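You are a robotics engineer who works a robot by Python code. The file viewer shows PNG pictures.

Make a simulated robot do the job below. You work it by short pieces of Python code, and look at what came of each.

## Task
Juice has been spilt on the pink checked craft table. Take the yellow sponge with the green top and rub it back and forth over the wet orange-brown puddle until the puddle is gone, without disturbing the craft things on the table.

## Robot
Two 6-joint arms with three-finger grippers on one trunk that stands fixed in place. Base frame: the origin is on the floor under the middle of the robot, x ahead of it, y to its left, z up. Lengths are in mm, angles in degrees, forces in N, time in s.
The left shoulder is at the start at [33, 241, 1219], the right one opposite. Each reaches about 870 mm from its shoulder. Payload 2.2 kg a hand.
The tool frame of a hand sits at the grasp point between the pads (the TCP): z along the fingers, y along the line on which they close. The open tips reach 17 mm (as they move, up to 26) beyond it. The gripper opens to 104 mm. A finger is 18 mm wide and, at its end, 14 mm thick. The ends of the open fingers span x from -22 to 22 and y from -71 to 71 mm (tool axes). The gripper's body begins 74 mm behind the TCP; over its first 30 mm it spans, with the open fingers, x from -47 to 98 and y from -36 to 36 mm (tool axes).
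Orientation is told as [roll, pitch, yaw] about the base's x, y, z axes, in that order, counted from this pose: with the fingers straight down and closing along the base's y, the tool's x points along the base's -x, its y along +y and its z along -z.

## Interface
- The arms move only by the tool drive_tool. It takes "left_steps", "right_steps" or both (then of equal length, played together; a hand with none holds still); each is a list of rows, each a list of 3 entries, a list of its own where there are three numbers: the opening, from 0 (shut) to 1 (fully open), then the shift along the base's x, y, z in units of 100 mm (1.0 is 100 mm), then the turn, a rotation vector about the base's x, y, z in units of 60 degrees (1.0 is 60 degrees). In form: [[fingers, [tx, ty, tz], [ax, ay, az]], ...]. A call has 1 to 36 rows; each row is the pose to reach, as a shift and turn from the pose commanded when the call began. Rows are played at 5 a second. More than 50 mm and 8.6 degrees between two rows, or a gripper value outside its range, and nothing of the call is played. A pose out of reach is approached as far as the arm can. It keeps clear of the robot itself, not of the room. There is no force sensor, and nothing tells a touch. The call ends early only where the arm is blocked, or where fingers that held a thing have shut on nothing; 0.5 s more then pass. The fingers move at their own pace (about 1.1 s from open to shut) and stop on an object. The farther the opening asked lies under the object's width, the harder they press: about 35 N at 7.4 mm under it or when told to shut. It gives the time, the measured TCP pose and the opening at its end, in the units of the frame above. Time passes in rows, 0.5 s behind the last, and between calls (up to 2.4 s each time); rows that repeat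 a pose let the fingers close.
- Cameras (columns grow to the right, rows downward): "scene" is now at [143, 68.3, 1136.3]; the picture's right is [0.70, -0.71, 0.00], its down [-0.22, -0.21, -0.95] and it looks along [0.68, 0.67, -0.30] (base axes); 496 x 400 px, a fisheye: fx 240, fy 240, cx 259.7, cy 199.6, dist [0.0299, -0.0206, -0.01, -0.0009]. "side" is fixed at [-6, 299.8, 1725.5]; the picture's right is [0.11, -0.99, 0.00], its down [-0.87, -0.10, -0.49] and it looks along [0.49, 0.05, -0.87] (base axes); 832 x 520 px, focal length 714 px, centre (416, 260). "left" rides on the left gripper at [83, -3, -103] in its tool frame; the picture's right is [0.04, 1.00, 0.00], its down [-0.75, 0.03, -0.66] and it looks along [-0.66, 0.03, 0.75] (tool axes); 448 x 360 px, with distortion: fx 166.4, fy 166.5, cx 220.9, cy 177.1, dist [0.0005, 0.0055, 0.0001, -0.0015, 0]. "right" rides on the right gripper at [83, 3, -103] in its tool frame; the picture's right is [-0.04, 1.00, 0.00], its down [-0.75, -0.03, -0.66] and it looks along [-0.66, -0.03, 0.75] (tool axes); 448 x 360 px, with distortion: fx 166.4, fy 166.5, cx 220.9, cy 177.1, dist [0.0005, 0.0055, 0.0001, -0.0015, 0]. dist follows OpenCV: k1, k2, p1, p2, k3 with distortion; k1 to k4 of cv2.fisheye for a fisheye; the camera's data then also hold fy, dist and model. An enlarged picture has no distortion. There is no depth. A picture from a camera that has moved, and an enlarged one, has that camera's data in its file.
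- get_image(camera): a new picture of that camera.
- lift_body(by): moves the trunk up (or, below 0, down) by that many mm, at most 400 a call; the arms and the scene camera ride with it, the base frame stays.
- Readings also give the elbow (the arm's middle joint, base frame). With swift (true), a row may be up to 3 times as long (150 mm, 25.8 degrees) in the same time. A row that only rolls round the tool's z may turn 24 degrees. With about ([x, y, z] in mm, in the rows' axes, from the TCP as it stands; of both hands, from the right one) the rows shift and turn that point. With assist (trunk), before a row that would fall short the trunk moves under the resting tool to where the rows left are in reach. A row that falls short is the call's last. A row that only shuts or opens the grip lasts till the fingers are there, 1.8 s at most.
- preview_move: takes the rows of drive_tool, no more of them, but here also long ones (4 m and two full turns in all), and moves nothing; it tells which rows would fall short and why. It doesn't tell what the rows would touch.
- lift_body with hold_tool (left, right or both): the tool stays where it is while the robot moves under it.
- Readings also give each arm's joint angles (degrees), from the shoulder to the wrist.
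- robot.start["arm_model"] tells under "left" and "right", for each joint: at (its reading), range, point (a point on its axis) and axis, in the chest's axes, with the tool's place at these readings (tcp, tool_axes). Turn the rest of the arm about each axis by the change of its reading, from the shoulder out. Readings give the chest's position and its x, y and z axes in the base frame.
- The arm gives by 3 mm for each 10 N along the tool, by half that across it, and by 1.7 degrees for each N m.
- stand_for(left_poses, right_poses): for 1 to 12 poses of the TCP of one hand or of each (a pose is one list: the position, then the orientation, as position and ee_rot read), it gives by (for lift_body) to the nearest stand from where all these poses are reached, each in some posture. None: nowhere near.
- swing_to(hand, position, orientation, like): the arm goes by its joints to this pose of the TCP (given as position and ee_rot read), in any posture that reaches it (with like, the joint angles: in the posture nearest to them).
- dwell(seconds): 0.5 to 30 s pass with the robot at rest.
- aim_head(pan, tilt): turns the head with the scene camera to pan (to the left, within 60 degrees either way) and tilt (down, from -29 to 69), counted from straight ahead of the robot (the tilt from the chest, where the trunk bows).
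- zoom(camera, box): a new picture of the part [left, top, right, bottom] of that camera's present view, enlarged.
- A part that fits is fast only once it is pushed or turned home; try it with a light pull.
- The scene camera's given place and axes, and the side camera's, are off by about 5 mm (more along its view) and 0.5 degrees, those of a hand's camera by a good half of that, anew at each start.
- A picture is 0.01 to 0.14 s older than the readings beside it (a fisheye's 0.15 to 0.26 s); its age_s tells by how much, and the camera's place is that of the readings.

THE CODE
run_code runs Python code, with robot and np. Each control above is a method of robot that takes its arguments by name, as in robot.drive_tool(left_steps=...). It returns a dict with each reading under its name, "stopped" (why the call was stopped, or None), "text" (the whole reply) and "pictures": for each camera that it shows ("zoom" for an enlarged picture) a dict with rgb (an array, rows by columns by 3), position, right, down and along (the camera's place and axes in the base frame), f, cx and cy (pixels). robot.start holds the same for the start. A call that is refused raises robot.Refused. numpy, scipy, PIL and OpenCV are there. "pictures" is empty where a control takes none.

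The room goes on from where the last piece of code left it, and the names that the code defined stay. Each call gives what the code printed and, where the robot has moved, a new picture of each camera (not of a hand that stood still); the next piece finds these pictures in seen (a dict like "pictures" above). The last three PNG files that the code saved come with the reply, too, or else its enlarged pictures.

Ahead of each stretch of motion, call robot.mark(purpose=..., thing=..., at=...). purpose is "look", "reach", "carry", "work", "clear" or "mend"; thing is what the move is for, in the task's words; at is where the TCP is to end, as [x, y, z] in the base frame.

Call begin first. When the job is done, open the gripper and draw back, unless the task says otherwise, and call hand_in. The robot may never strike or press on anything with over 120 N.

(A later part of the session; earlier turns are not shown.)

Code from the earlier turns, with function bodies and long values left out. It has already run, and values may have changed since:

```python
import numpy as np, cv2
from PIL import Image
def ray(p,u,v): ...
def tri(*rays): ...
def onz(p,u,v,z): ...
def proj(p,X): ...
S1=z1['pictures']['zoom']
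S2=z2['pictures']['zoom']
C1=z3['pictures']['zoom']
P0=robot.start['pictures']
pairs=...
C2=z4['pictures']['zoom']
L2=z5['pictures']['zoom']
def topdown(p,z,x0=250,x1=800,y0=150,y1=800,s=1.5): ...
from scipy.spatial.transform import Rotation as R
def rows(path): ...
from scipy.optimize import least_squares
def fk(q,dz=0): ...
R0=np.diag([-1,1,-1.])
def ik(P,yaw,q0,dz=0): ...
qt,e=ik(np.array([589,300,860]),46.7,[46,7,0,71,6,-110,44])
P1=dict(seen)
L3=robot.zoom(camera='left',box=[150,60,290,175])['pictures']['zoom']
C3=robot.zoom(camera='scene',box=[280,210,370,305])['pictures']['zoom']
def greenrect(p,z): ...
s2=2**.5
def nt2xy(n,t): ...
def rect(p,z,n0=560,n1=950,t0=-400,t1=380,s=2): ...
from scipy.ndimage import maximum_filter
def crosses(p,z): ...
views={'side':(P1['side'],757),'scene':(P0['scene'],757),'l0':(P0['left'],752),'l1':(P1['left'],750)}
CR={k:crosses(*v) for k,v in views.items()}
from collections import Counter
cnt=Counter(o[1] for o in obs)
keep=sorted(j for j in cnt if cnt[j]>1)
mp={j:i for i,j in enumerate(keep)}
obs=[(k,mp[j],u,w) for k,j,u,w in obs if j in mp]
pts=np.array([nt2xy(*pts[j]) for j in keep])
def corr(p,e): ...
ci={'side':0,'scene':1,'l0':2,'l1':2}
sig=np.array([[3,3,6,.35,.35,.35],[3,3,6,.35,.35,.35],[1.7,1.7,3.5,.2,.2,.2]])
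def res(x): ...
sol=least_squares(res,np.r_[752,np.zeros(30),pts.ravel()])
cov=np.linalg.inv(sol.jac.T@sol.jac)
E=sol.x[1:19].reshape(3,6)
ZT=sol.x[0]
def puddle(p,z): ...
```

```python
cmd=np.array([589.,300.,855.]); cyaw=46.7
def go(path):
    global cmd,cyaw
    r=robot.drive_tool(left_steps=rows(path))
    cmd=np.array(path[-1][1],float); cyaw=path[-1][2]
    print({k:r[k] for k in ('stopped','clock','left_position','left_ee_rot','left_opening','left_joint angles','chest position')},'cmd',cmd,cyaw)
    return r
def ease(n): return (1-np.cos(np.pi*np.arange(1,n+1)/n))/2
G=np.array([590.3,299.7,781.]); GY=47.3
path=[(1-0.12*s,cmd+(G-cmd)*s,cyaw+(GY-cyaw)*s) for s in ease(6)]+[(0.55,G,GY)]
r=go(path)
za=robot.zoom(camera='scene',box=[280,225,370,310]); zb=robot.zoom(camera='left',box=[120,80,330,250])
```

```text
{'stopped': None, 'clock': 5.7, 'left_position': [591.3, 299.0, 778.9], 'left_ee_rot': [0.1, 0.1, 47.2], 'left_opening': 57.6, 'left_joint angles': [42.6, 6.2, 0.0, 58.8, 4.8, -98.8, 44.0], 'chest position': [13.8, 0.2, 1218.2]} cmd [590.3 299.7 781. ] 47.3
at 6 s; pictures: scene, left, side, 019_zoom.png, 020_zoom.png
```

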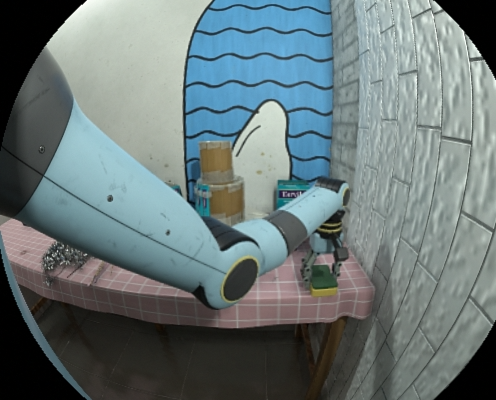

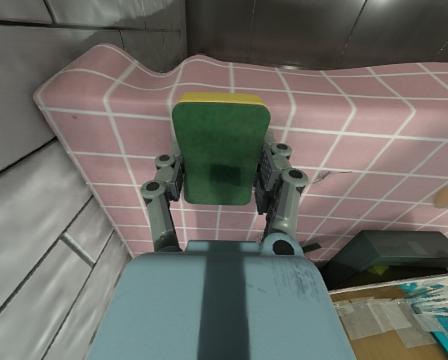

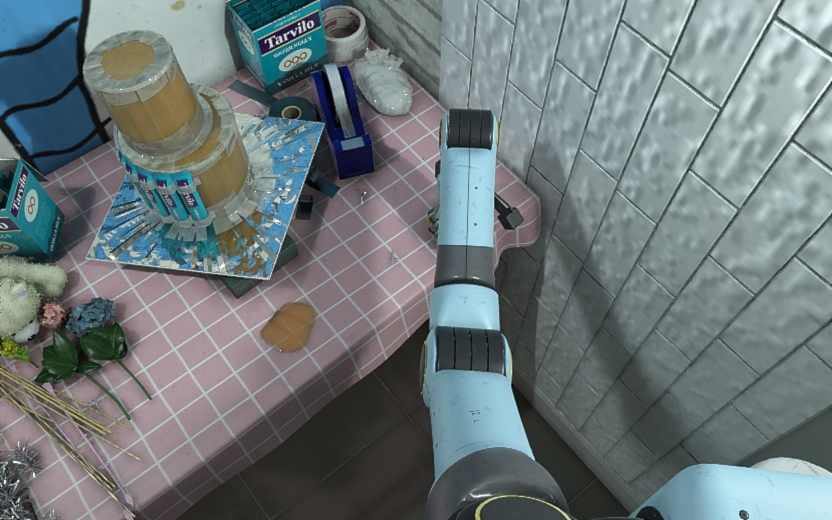

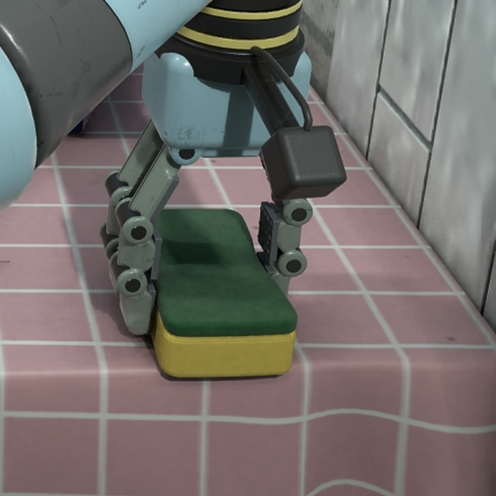

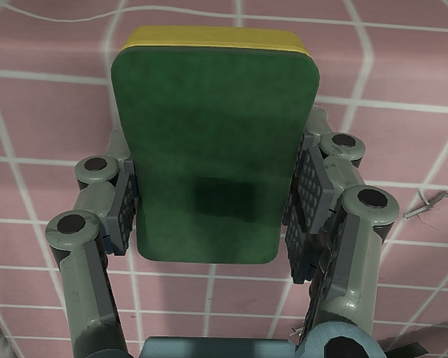

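```python
GR=0.46
r=go([(GR,G,GY)])
za=robot.zoom(camera='scene',box=[290,245,350,305])['pictures']['zoom']; zb=robot.zoom(camera='left',box=[120,80,330,250])['pictures']['zoom']
def toolpt(r,p):
    Rm=R.from_euler('xyz',r['left_ee_rot'],degrees=True).as_matrix()@R0
    return np.array(r['left_position'])+Rm@np.array(p,float)
for d in (17,22,26,30): print(d,proj(corr(za,E[1]),toolpt(r,[22,r['left_opening']/2+7,d])))
```

```text
{'stopped': None, 'clock': 6.3, 'left_position': [591.5, 299.0, 778.7], 'left_ee_rot': [0.1, 0.1, 47.2], 'left_opening': 49.5, 'left_joint angles': [42.6, 6.2, 0.0, 58.7, 4.8, -98.7, 44.0], 'chest position': [13.7, 0.2, 1218.2]} cmd [590.3 299.7 781. ] 47.3
17 [[153.2 318.4]]
22 [[152.1 330.9]]
26 [[151.2 340.9]]
30 [[150.3 350.8]]
at 6 s; pictures: scene, left, side, 023_zoom.png, 024_zoom.png
```

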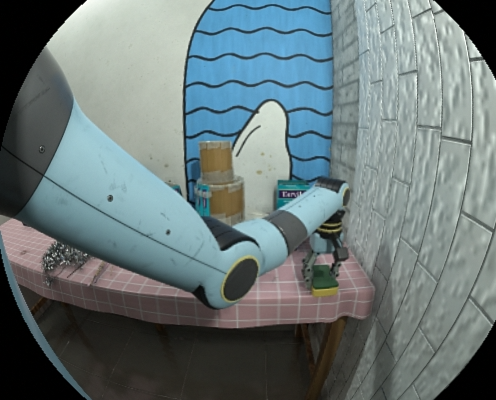

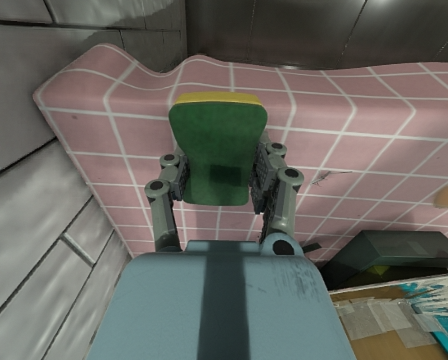

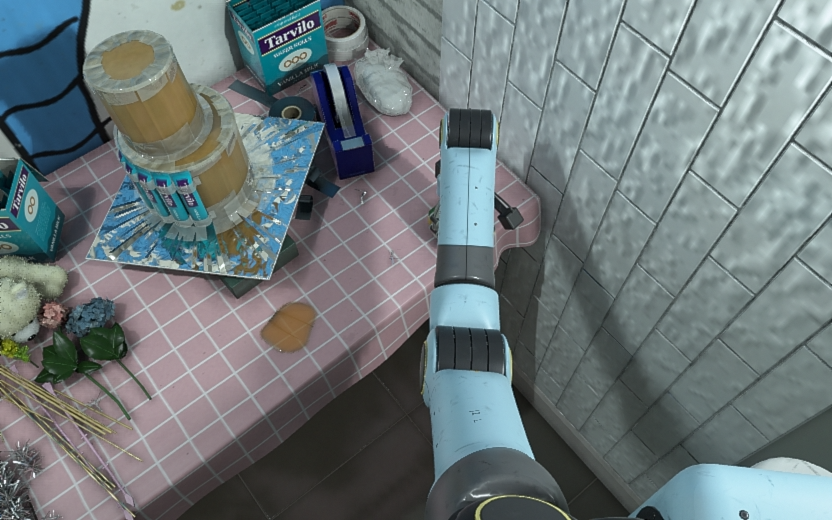

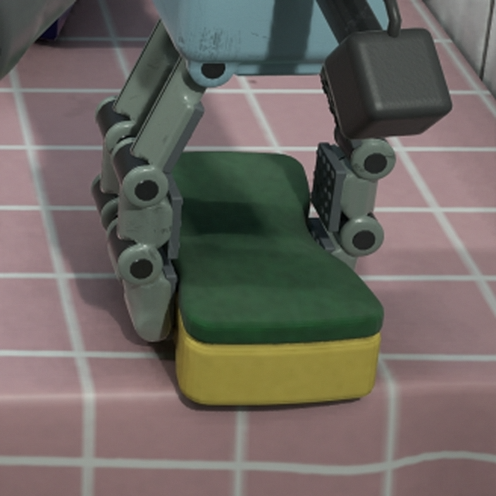

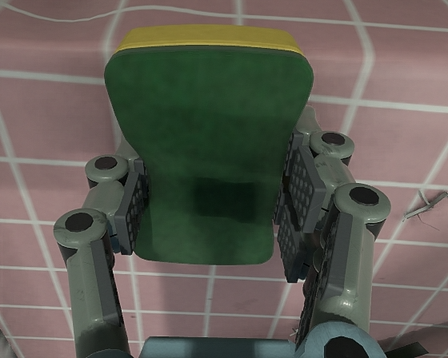

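```python
def NT(n,t,z): return np.r_[nt2xy(n,t),z]
def arc(A,B,h,N,y0,y1,g):
    # smooth lift - traverse - lower curve, eased along its length
    c=[A,A+[0,0,h],A+[0,0,h],B+[0,0,h],B+[0,0,h],B]
    from math import comb
    u=np.linspace(0,1,400); P=sum(comb(5,i)*((1-u)**(5-i)*u**i)[:,None]*np.array(c[i]) for i in range(6))
    L=np.r_[0,np.cumsum(np.linalg.norm(np.diff(P,axis=0),axis=1))];L/=L[-1]
    return [(g,np.array([np.interp(s,L,P[:,k]) for k in range(3)]),y0+(y1-y0)*s) for s in ease(N)]
W0=NT(658,-12,782)
path=arc(cmd,W0,48,14,GY,45.,GR)
for p in path: print(p[1])
robot.mark(purpose='carry',thing='yellow sponge with the green top',at=[float(v) for v in W0])
r=go(path)
za=robot.zoom(camera='left',box=[120,60,400,260])['pictures']['zoom']
zb=robot.zoom(camera='scene',box=[180,230,270,320])['pictures']['zoom']
zc=robot.zoom(camera='side',box=[240,230,420,370])['pictures']['zoom']
```

```text
[590.3 299.7 784.4]
[590.  300.1 794.4]
[586.1 305.2 808.9]
[574.6 320.1 818.6]
[559.3 340.1 823.3]
[541.9 362.8 825.7]
[523.6 386.7 826.5]
[505.3 410.6 826. ]
[487.9 433.2 823.9]
[472.5 453.2 819.4]
[461.  468.3 809.8]
[457.1 473.4 795.4]
[456.8 473.8 785.4]
[456.8 473.8 782. ]
{'stopped': None, 'clock': 9.5, 'left_position': [456.5, 474.6, 780.8], 'left_ee_rot': [0.3, 0.0, 45.2], 'left_opening': 49.5, 'left_joint angles': [19.5, 34.6, 0.0, 83.7, 33.5, -101.4, 41.5], 'chest position': [13.7, 0.3, 1218.2]} cmd [456.8 473.8 782. ] 45.0
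at 10 s; pictures: scene, left, side, 027_zoom.png, 028_zoom.png, 029_zoom.png
```

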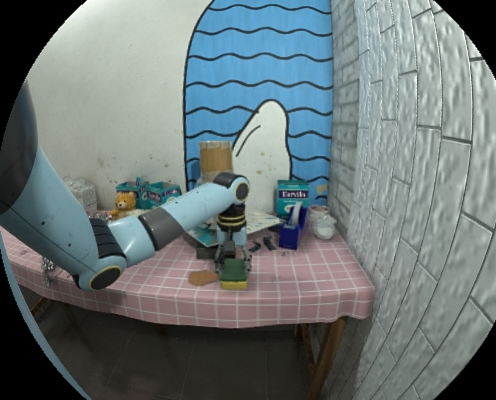

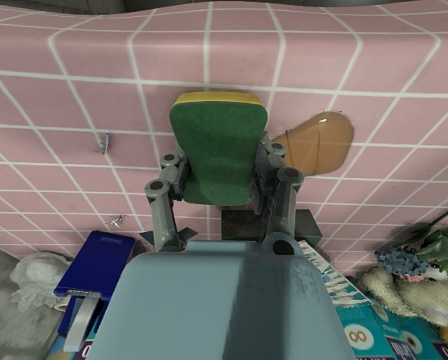

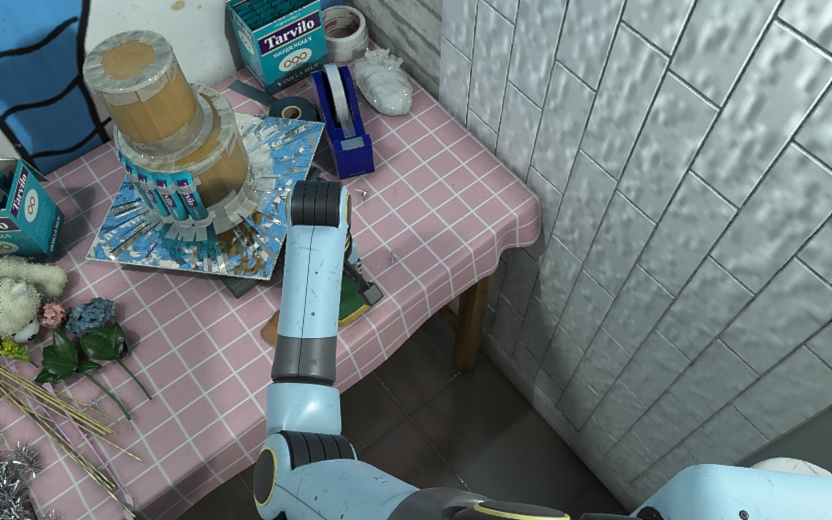

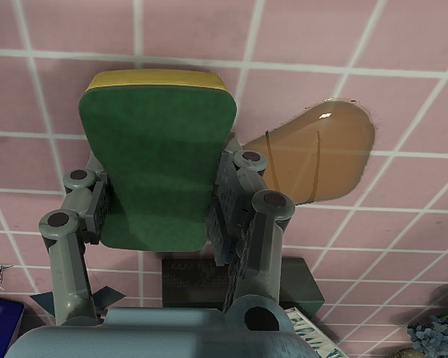

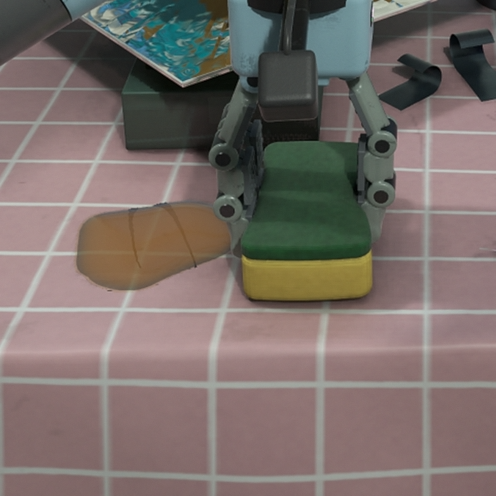

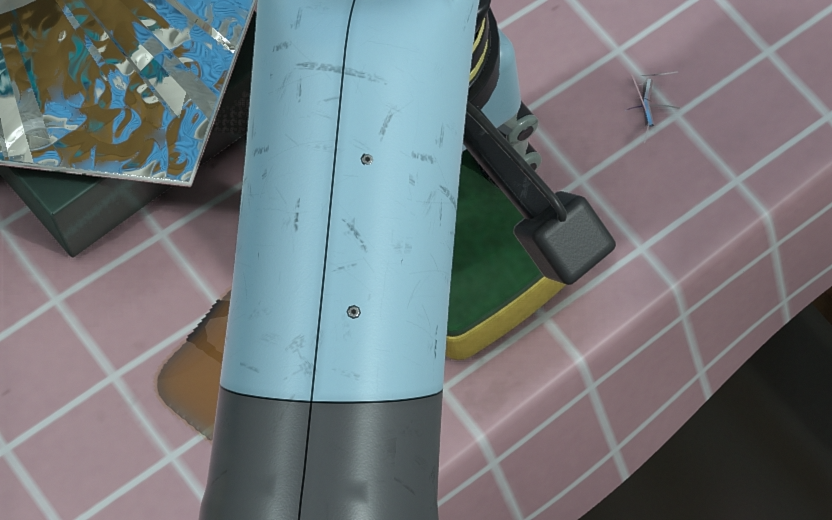

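```python
ZW=777.
def stroke(A,B,N): return [(GR,A+(B-A)*s,45.) for s in ease(N)]
A=NT(658,-14,ZW);B=NT(657,-172,ZW)
path=[(GR,A,45.)]+stroke(A,B,9)+stroke(B,A,9)
robot.mark(purpose='work',thing='wet orange-brown puddle',at=[float(v) for v in A])
r=go(path)
za=robot.zoom(camera='left',box=[120,60,400,260])['pictures']['zoom']
zb=robot.zoom(camera='scene',box=[165,230,265,320])['pictures']['zoom']
```

```text
{'stopped': None, 'clock': 13.6, 'left_position': [454.3, 474.6, 778.5], 'left_ee_rot': [0.4, 0.0, 45.2], 'left_opening': 49.5, 'left_joint angles': [18.9, 34.8, 0.0, 83.9, 33.6, -101.1, 41.6], 'chest position': [13.5, 0.3, 1218.2]} cmd [455.4 475.2 777. ] 45.0
at 14 s; pictures: scene, left, side, 032_zoom.png, 033_zoom.png
```

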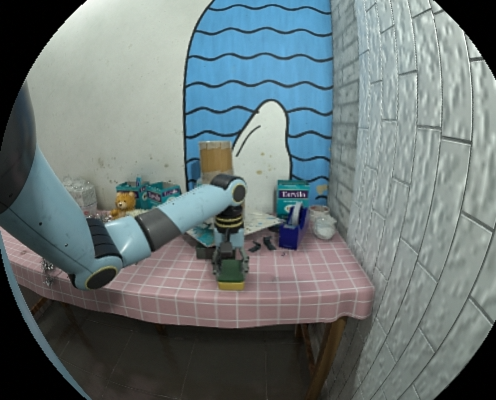

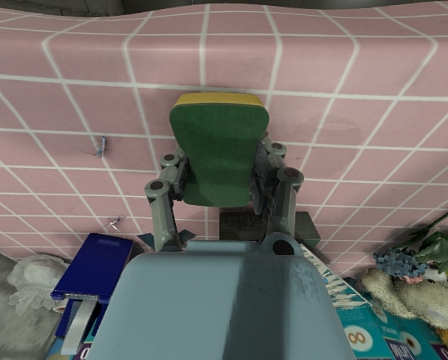

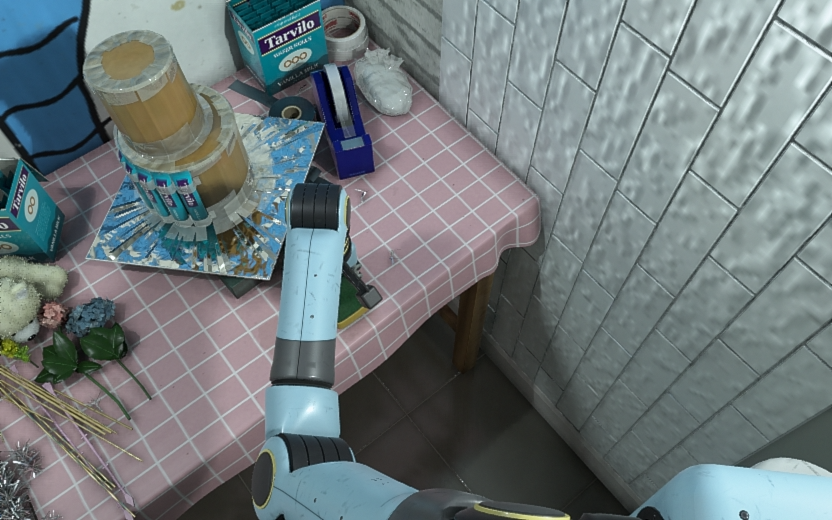

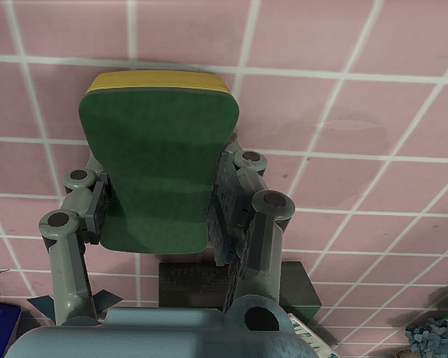

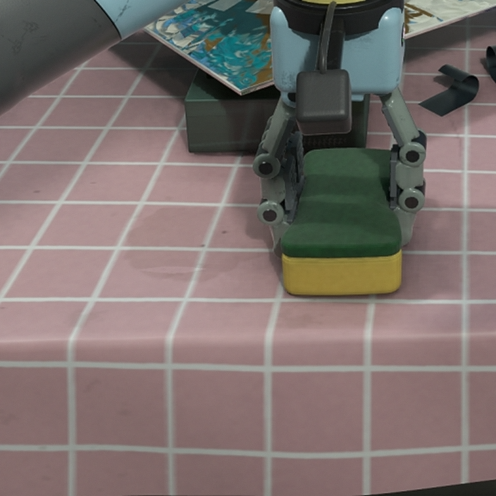

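```python
B1=NT(654,-170,ZW);A1=NT(656,-25,ZW);B2=NT(660,-170,ZW);A2=NT(659,-8,ZW)
path=stroke(cmd,B1,8)+stroke(B1,A1,8)+stroke(A1,B2,8)+stroke(B2,A2,8)
robot.mark(purpose='work',thing='wet orange-brown puddle',at=[float(v) for v in A2])
r=go(path)
za=robot.zoom(camera='left',box=[255,80,415,208])['pictures']['zoom']
zb=robot.zoom(camera='scene',box=[165,240,245,310])['pictures']['zoom']
Image.fromarray(za['rgb']).resize((896,720),Image.BICUBIC).save('a.png')
Image.fromarray(np.hstack([C2['rgb'],zb['rgb']])).save('b.png')
```

```text
{'stopped': None, 'clock': 20.4, 'left_position': [459.4, 471.5, 778.3], 'left_ee_rot': [0.4, 0.0, 45.2], 'left_opening': 49.5, 'left_joint angles': [20.2, 33.7, 0.0, 82.7, 32.3, -101.4, 41.1], 'chest position': [13.6, 0.3, 1218.2]} cmd [460.3 471.6 777. ] 45.0
at 20 s; pictures: scene, left, side, a.png, b.png
```

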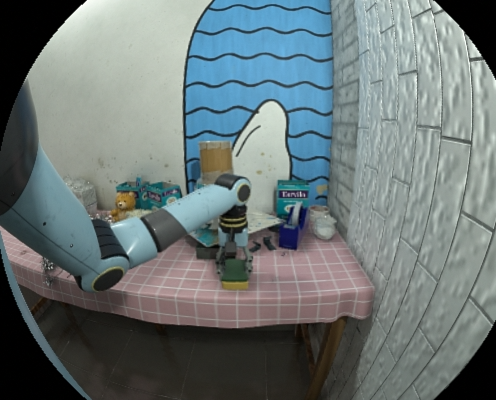

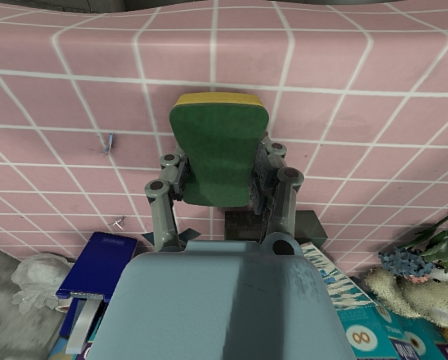

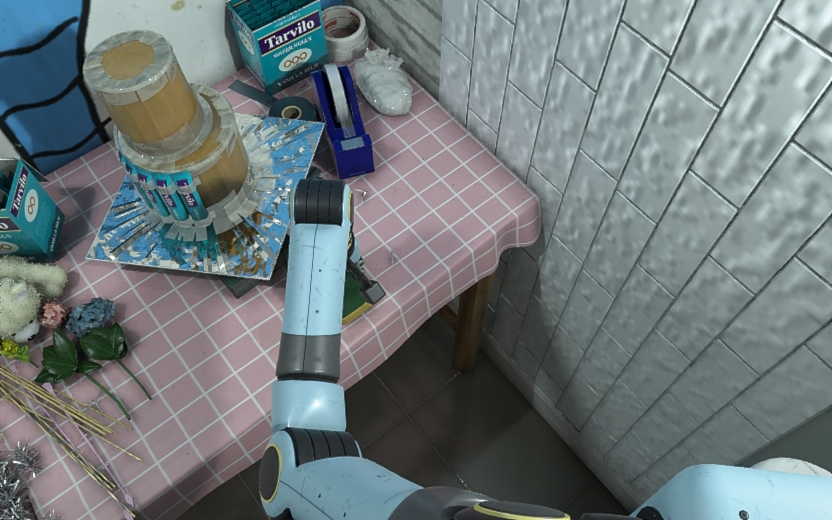

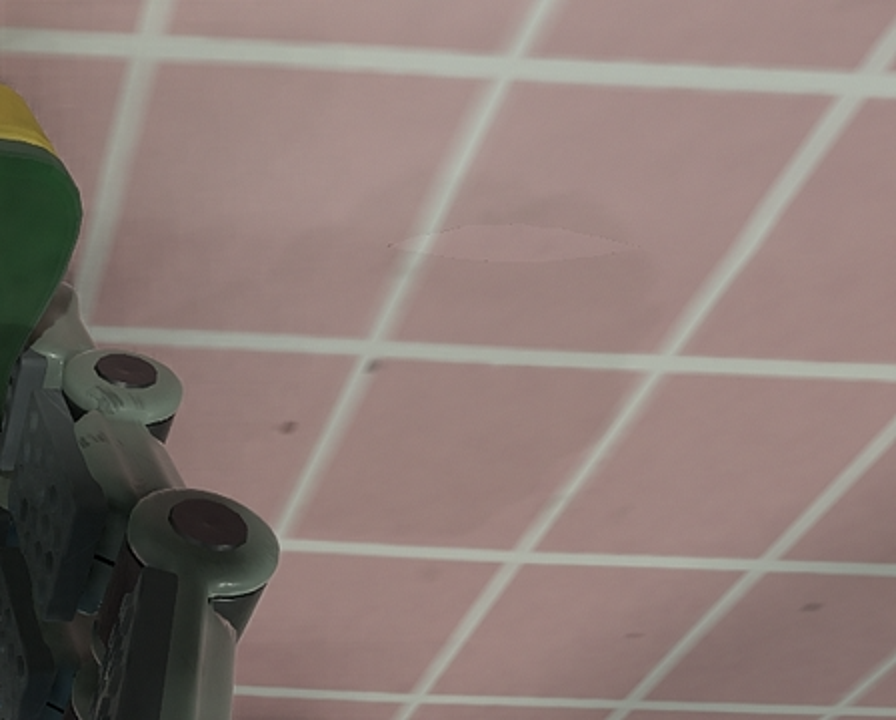

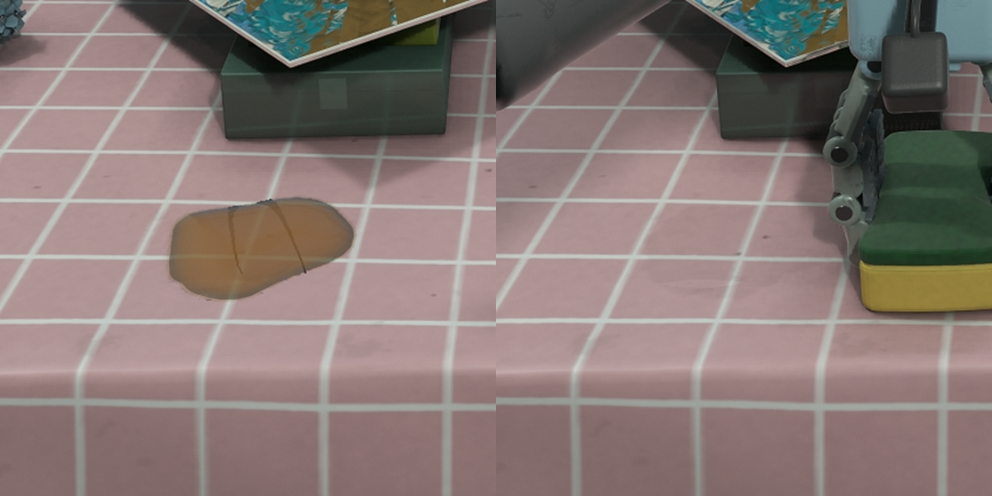

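```python
def tont(P): return np.array([(P[0]+P[1])/s2,(P[0]-P[1])/s2])
for uv in [(390,245),(510,224),(510,262),(635,246)]:
    print(tont(onz(corr(za,E[2]),uv[0]/2,uv[1]/2,ZT)))
def enh(p,e,k=3):
    im=rect(corr(p,e),ZT,580,740,-230,50,4).astype(float)
    m=np.median(im[im.sum(2)>200],0)
    return np.clip((im-m)*k+140,0,255).astype(np.uint8)
zl=robot.zoom(camera='left',box=[248,60,448,220])['pictures']['zoom']
zs=robot.zoom(camera='scene',box=[155,235,255,320])['pictures']['zoom']
Image.fromarray(enh(zl,E[2])).save('a.png');Image.fromarray(enh(zs,E[1])).save('b.png')
```

```text
[633.4 -93. ]
[ 629.4 -109.4]
[ 635.2 -112.6]
[ 631.9 -130.2]
at 20 s; pictures: a.png, b.png
```

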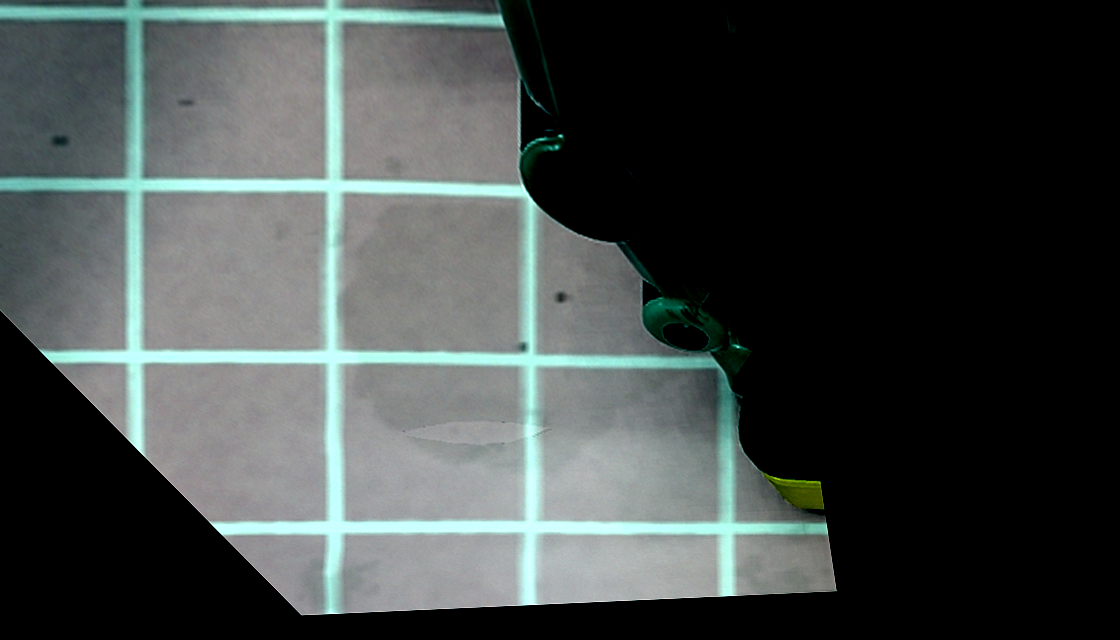

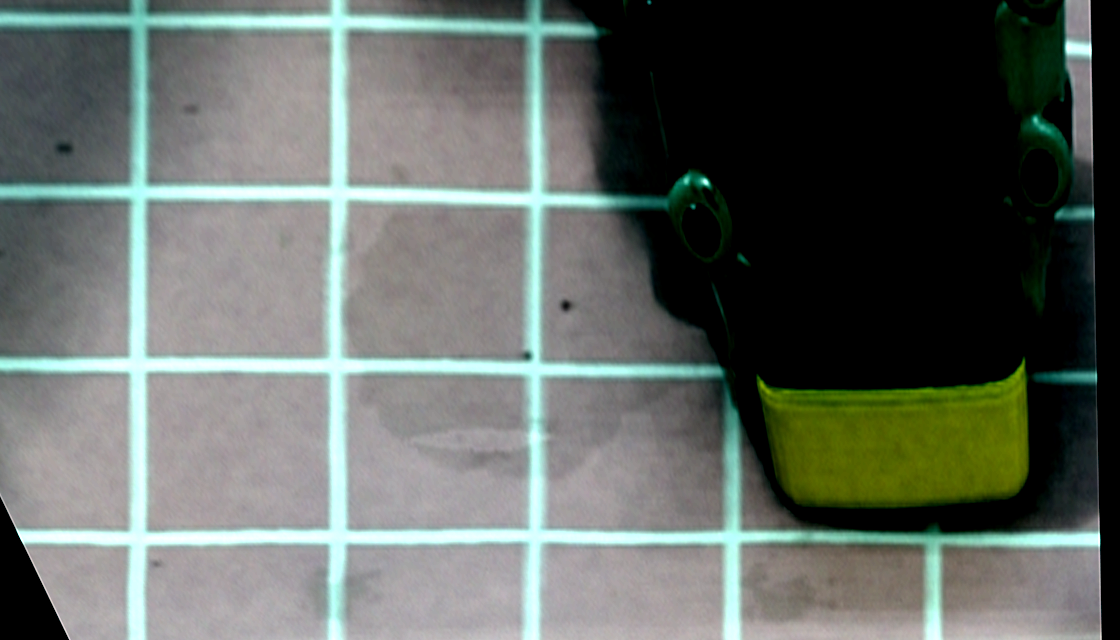

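```python
zl_prev,zs_prev=zl,zs
ZW=776.
B1=NT(636,-170,ZW);A1=NT(640,-35,ZW);B2=NT(650,-172,ZW);A2=NT(659,-8,ZW)
first=[(GR,NT(659+(636-659)*min(1,s/0.35),-8+(-170+8)*s,ZW),45.) for s in ease(9)]
path=first+stroke(B1,A1,8)+stroke(A1,B2,8)+stroke(B2,A2,9)
robot.mark(purpose='work',thing='wet orange-brown puddle',at=[float(v) for v in A2])
r=go(path)
zl=robot.zoom(camera='left',box=[248,60,448,220])['pictures']['zoom']
zs=robot.zoom(camera='scene',box=[155,235,255,320])['pictures']['zoom']
Image.fromarray(enh(zl,E[2])).save('a.png');Image.fromarray(enh(zs,E[1])).save('b.png')
Image.fromarray(zl['rgb']).resize((896,720),Image.BICUBIC).save('c.png')
```

```text
{'stopped': None, 'clock': 27.7, 'left_position': [459.4, 472.3, 777.5], 'left_ee_rot': [0.5, 0.0, 45.2], 'left_opening': 49.5, 'left_joint angles': [20.1, 33.6, 0.0, 82.5, 32.1, -101.2, 40.9], 'chest position': [13.2, -0.0, 1218.2]} cmd [460.3 471.6 776. ] 45.0
at 28 s; pictures: scene, side, a.png, b.png, c.png
```

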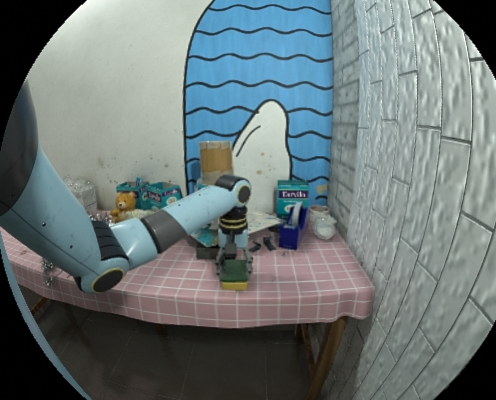

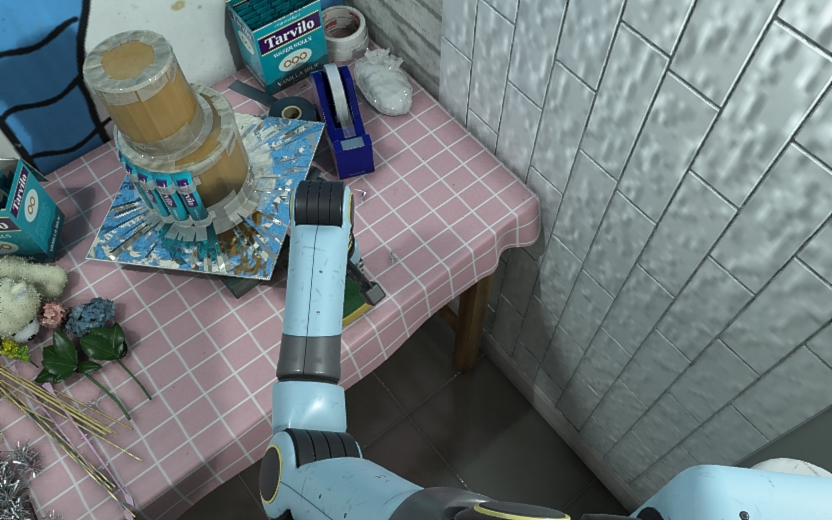

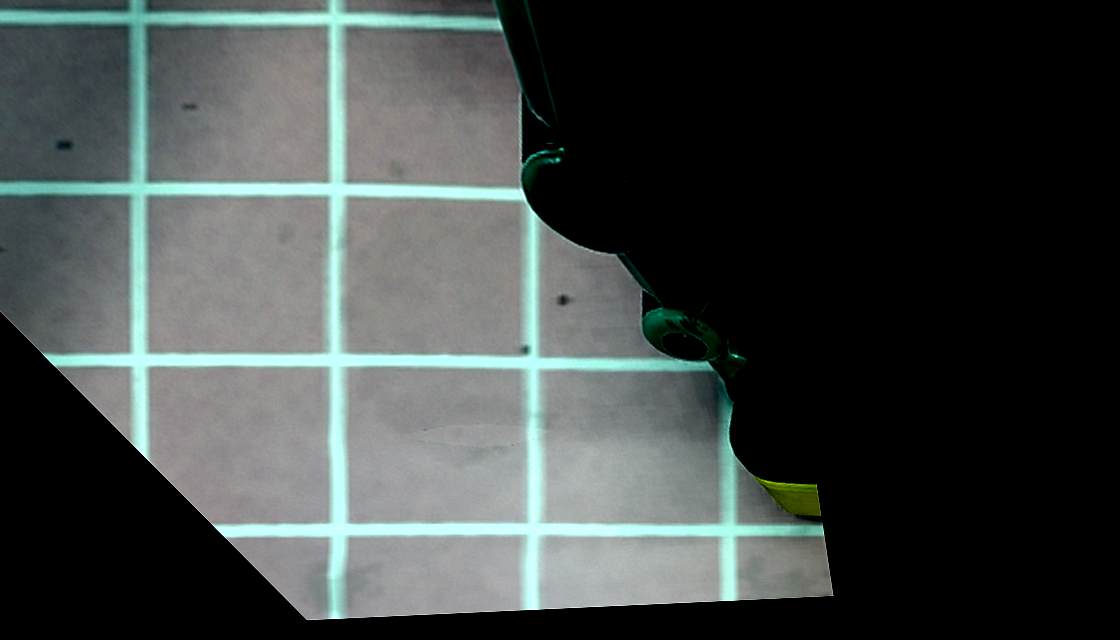

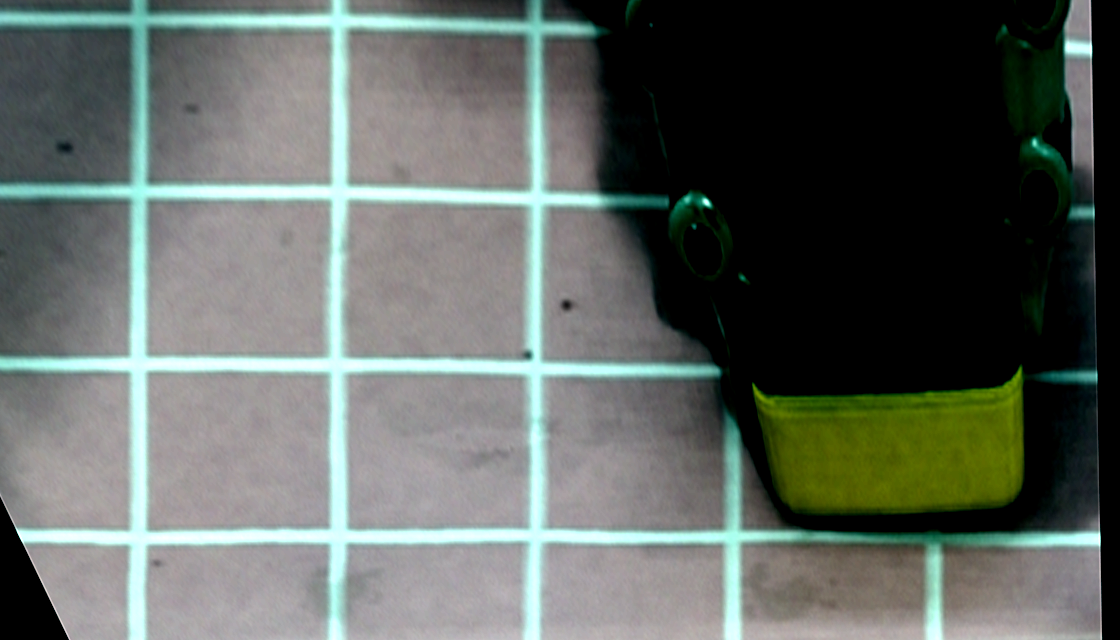

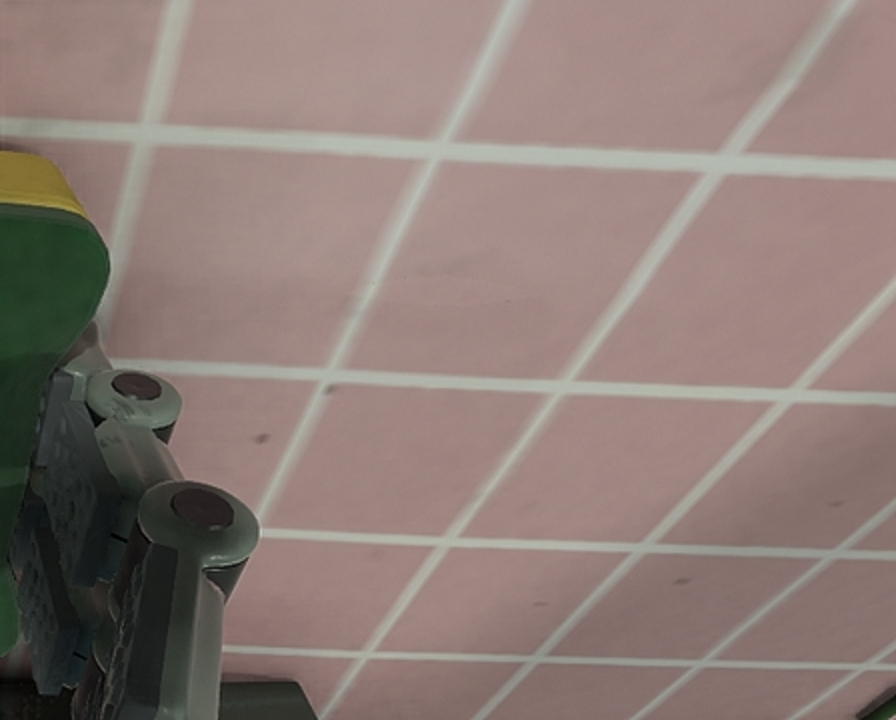

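```python
G2=np.array([594.,305.,780.])
path=arc(cmd,G2,50,14,45.,GY,GR)
robot.mark(purpose='carry',thing='yellow sponge with the green top',at=[float(v) for v in G2])
r=go(path)
za=robot.zoom(camera='side',box=[200,240,420,390])['pictures']['zoom']
zb=robot.zoom(camera='side',box=[220,260,360,380])['pictures']['zoom']
zc=robot.zoom(camera='scene',box=[280,225,370,310])['pictures']['zoom']
Image.fromarray(za['rgb']).save('a.png')
Image.fromarray(np.vstack([enh(S2,E[0]),enh(zb,E[0])])).save('b.png')
Image.fromarray(zc['rgb']).save('c.png')
```

```text
{'stopped': None, 'clock': 30.8, 'left_position': [594.4, 306.5, 780.1], 'left_ee_rot': [0.2, 0.0, 47.1], 'left_opening': 49.5, 'left_joint angles': [43.4, 6.9, 0.0, 57.1, 5.2, -97.9, 43.5], 'chest position': [13.7, 0.1, 1218.2]} cmd [594. 305. 780.] 47.3
at 31 s; pictures: scene, left, side, a.png, b.png, c.png
```

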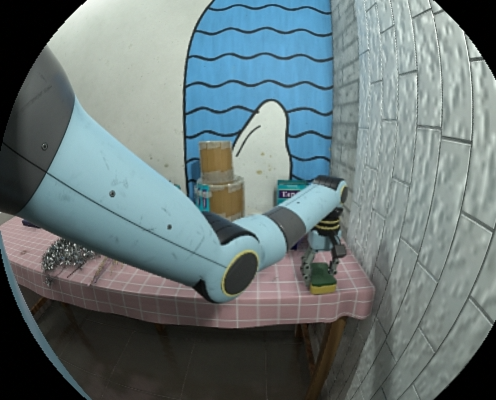

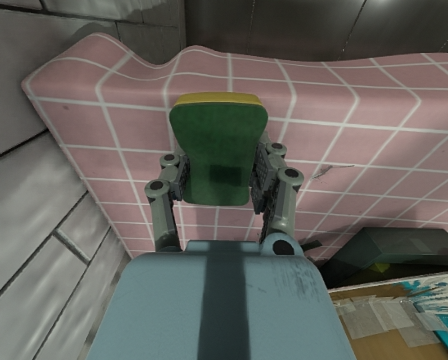

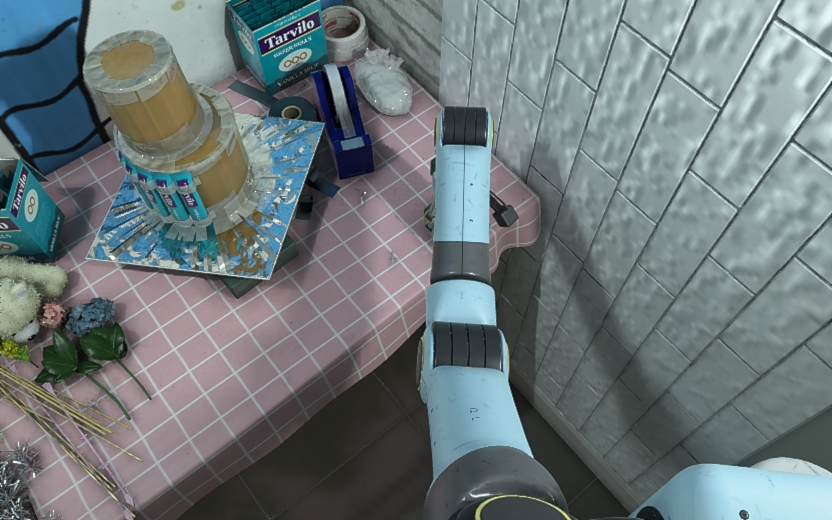

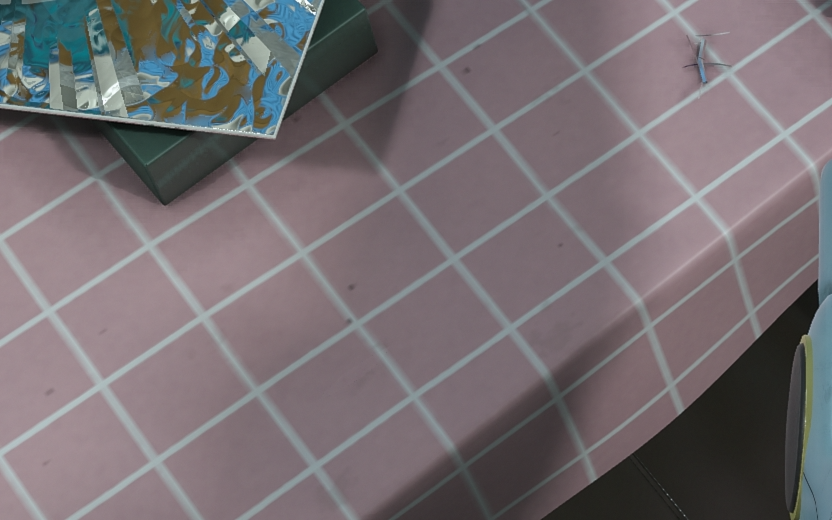

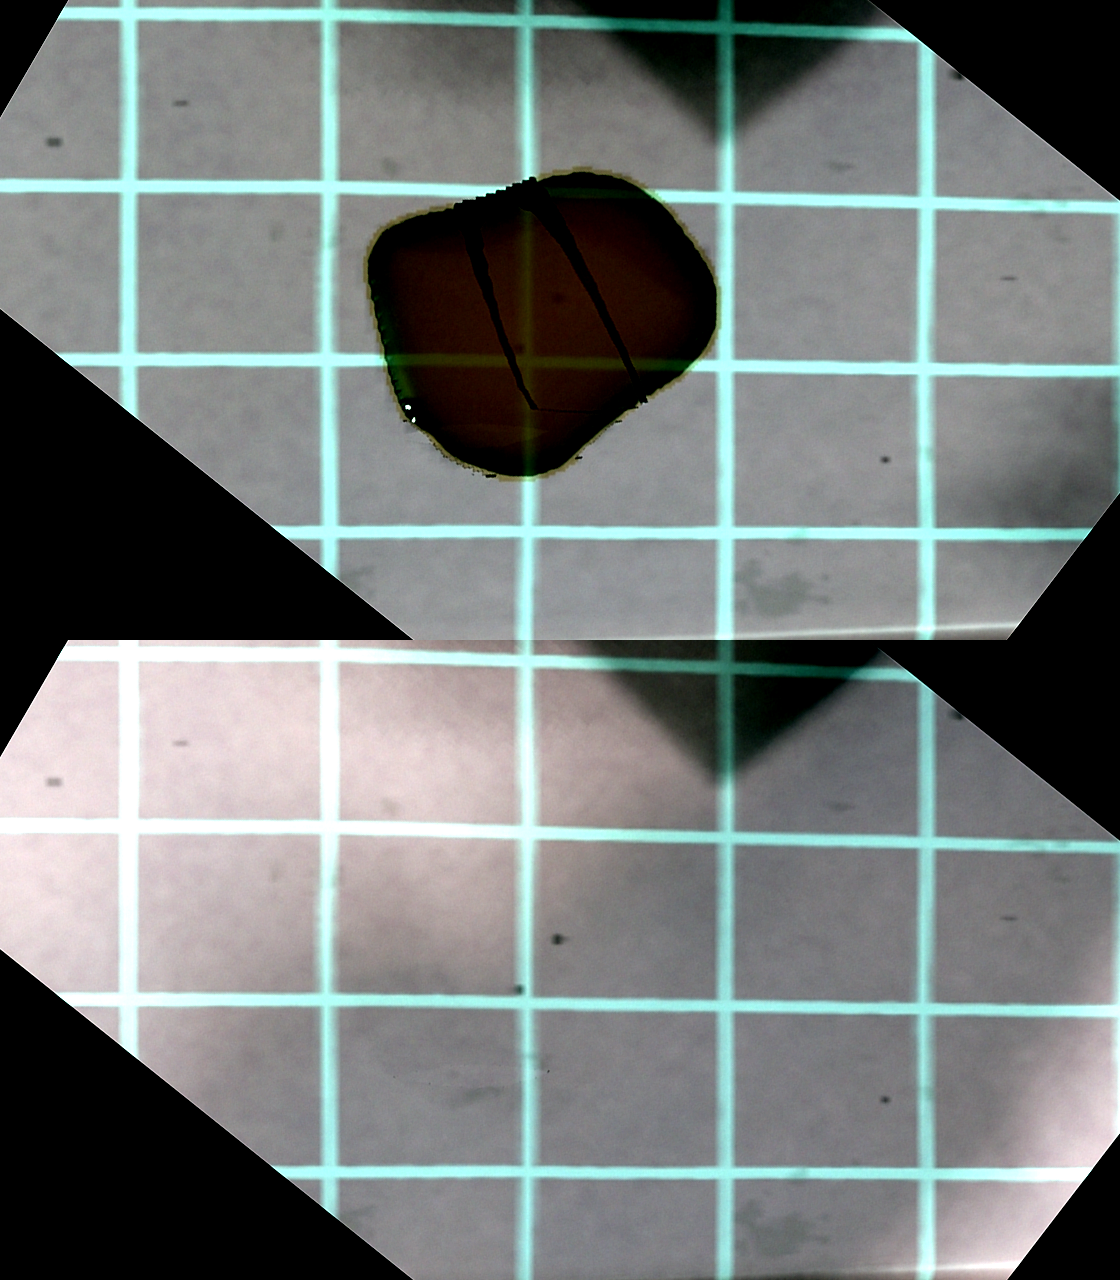

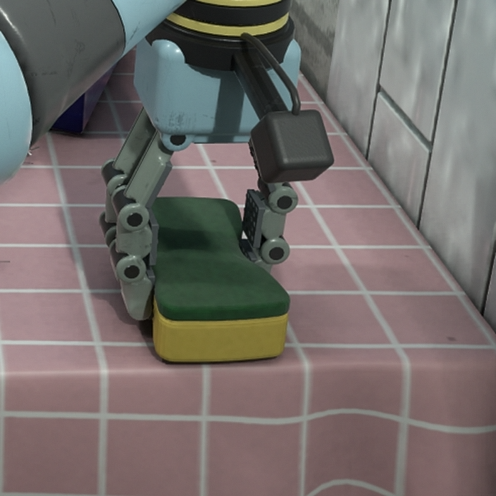

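```python
U=np.array([594.,305.,878.])
print(ik(U,GY,qt))
D=G2-[0,0,1.5]
path=[(GR,D,GY),(1.0,D,GY)]+[(1.0,D+(U-D)*s,GY) for s in ease(6)]
print(robot.preview_move(left_steps=rows(path))['text'])
robot.mark(purpose='clear',thing='yellow sponge with the green top',at=[float(v) for v in U])
r=go(path)
zc=robot.zoom(camera='scene',box=[280,210,370,305])['pictures']['zoom']
now=robot.get_image(camera='side')['pictures']['side']
Image.fromarray(np.hstack([C3['rgb'],zc['rgb']])).save('a.png')
Image.fromarray(np.clip(np.abs(now['rgb'].astype(int)-P1['side']['rgb'].astype(int))*3,0,255).astype(np.uint8)).save('b.png')
Image.fromarray(np.clip(np.abs(now['rgb'].astype(int)-P0['side']['rgb'].astype(int))*3,0,255).astype(np.uint8)).save('c.png')
```

```text
(array([  46.8,    7.5,    0. ,   69. ,    5.9, -113.1,   44.4]), np.float64(5.831647152046545e-13))
every row is in reach
{'stopped': None, 'clock': 33.3, 'left_position': [594.5, 304.8, 878.6], 'left_ee_rot': [0.3, 0.0, 47.2], 'left_opening': 104.2, 'left_joint angles': [47.0, 7.5, 0.0, 68.8, 5.7, -113.1, 44.3], 'chest position': [13.8, 0.2, 1218.2]} cmd [594. 305. 878.] 47.3
at 33 s; pictures: scene, left, side, a.png, b.png, c.png
```

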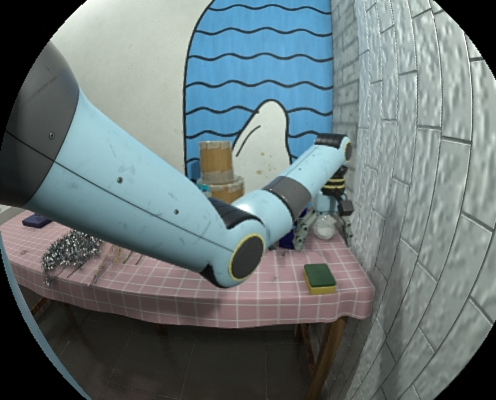

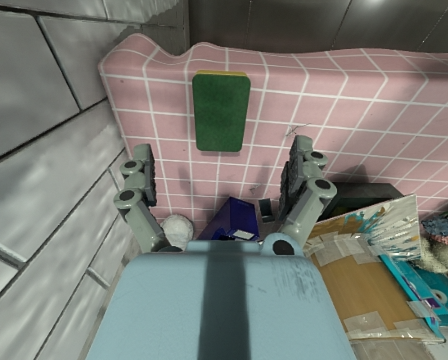

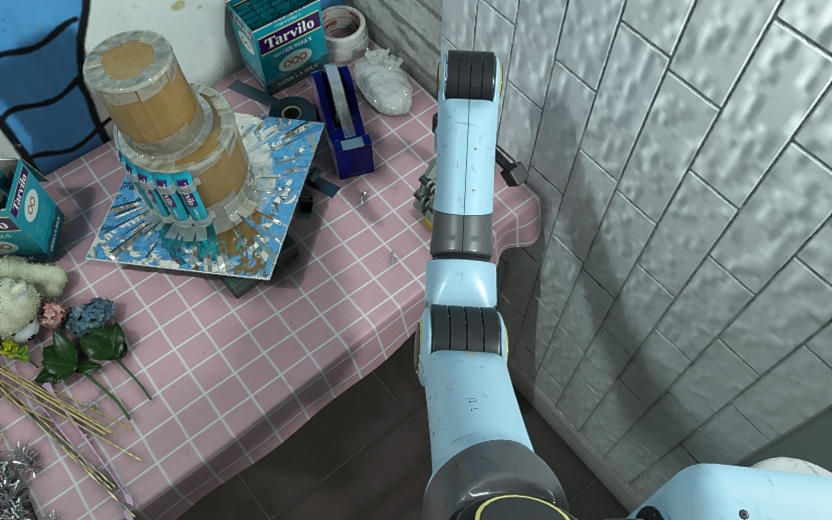

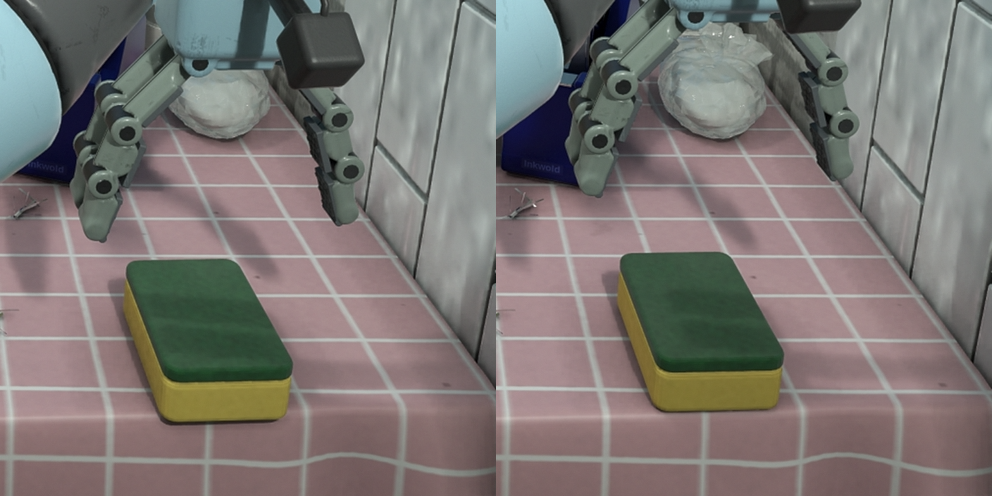

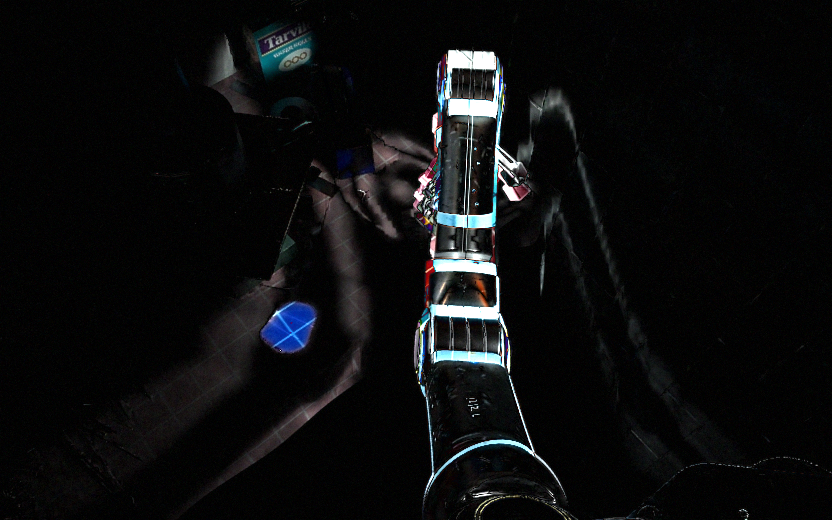

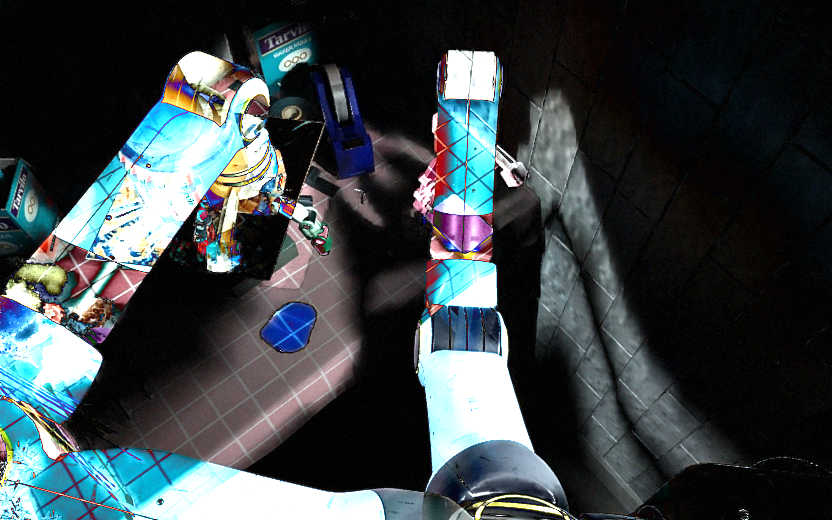

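Request:
hand_in()

```text
Handed in.
```

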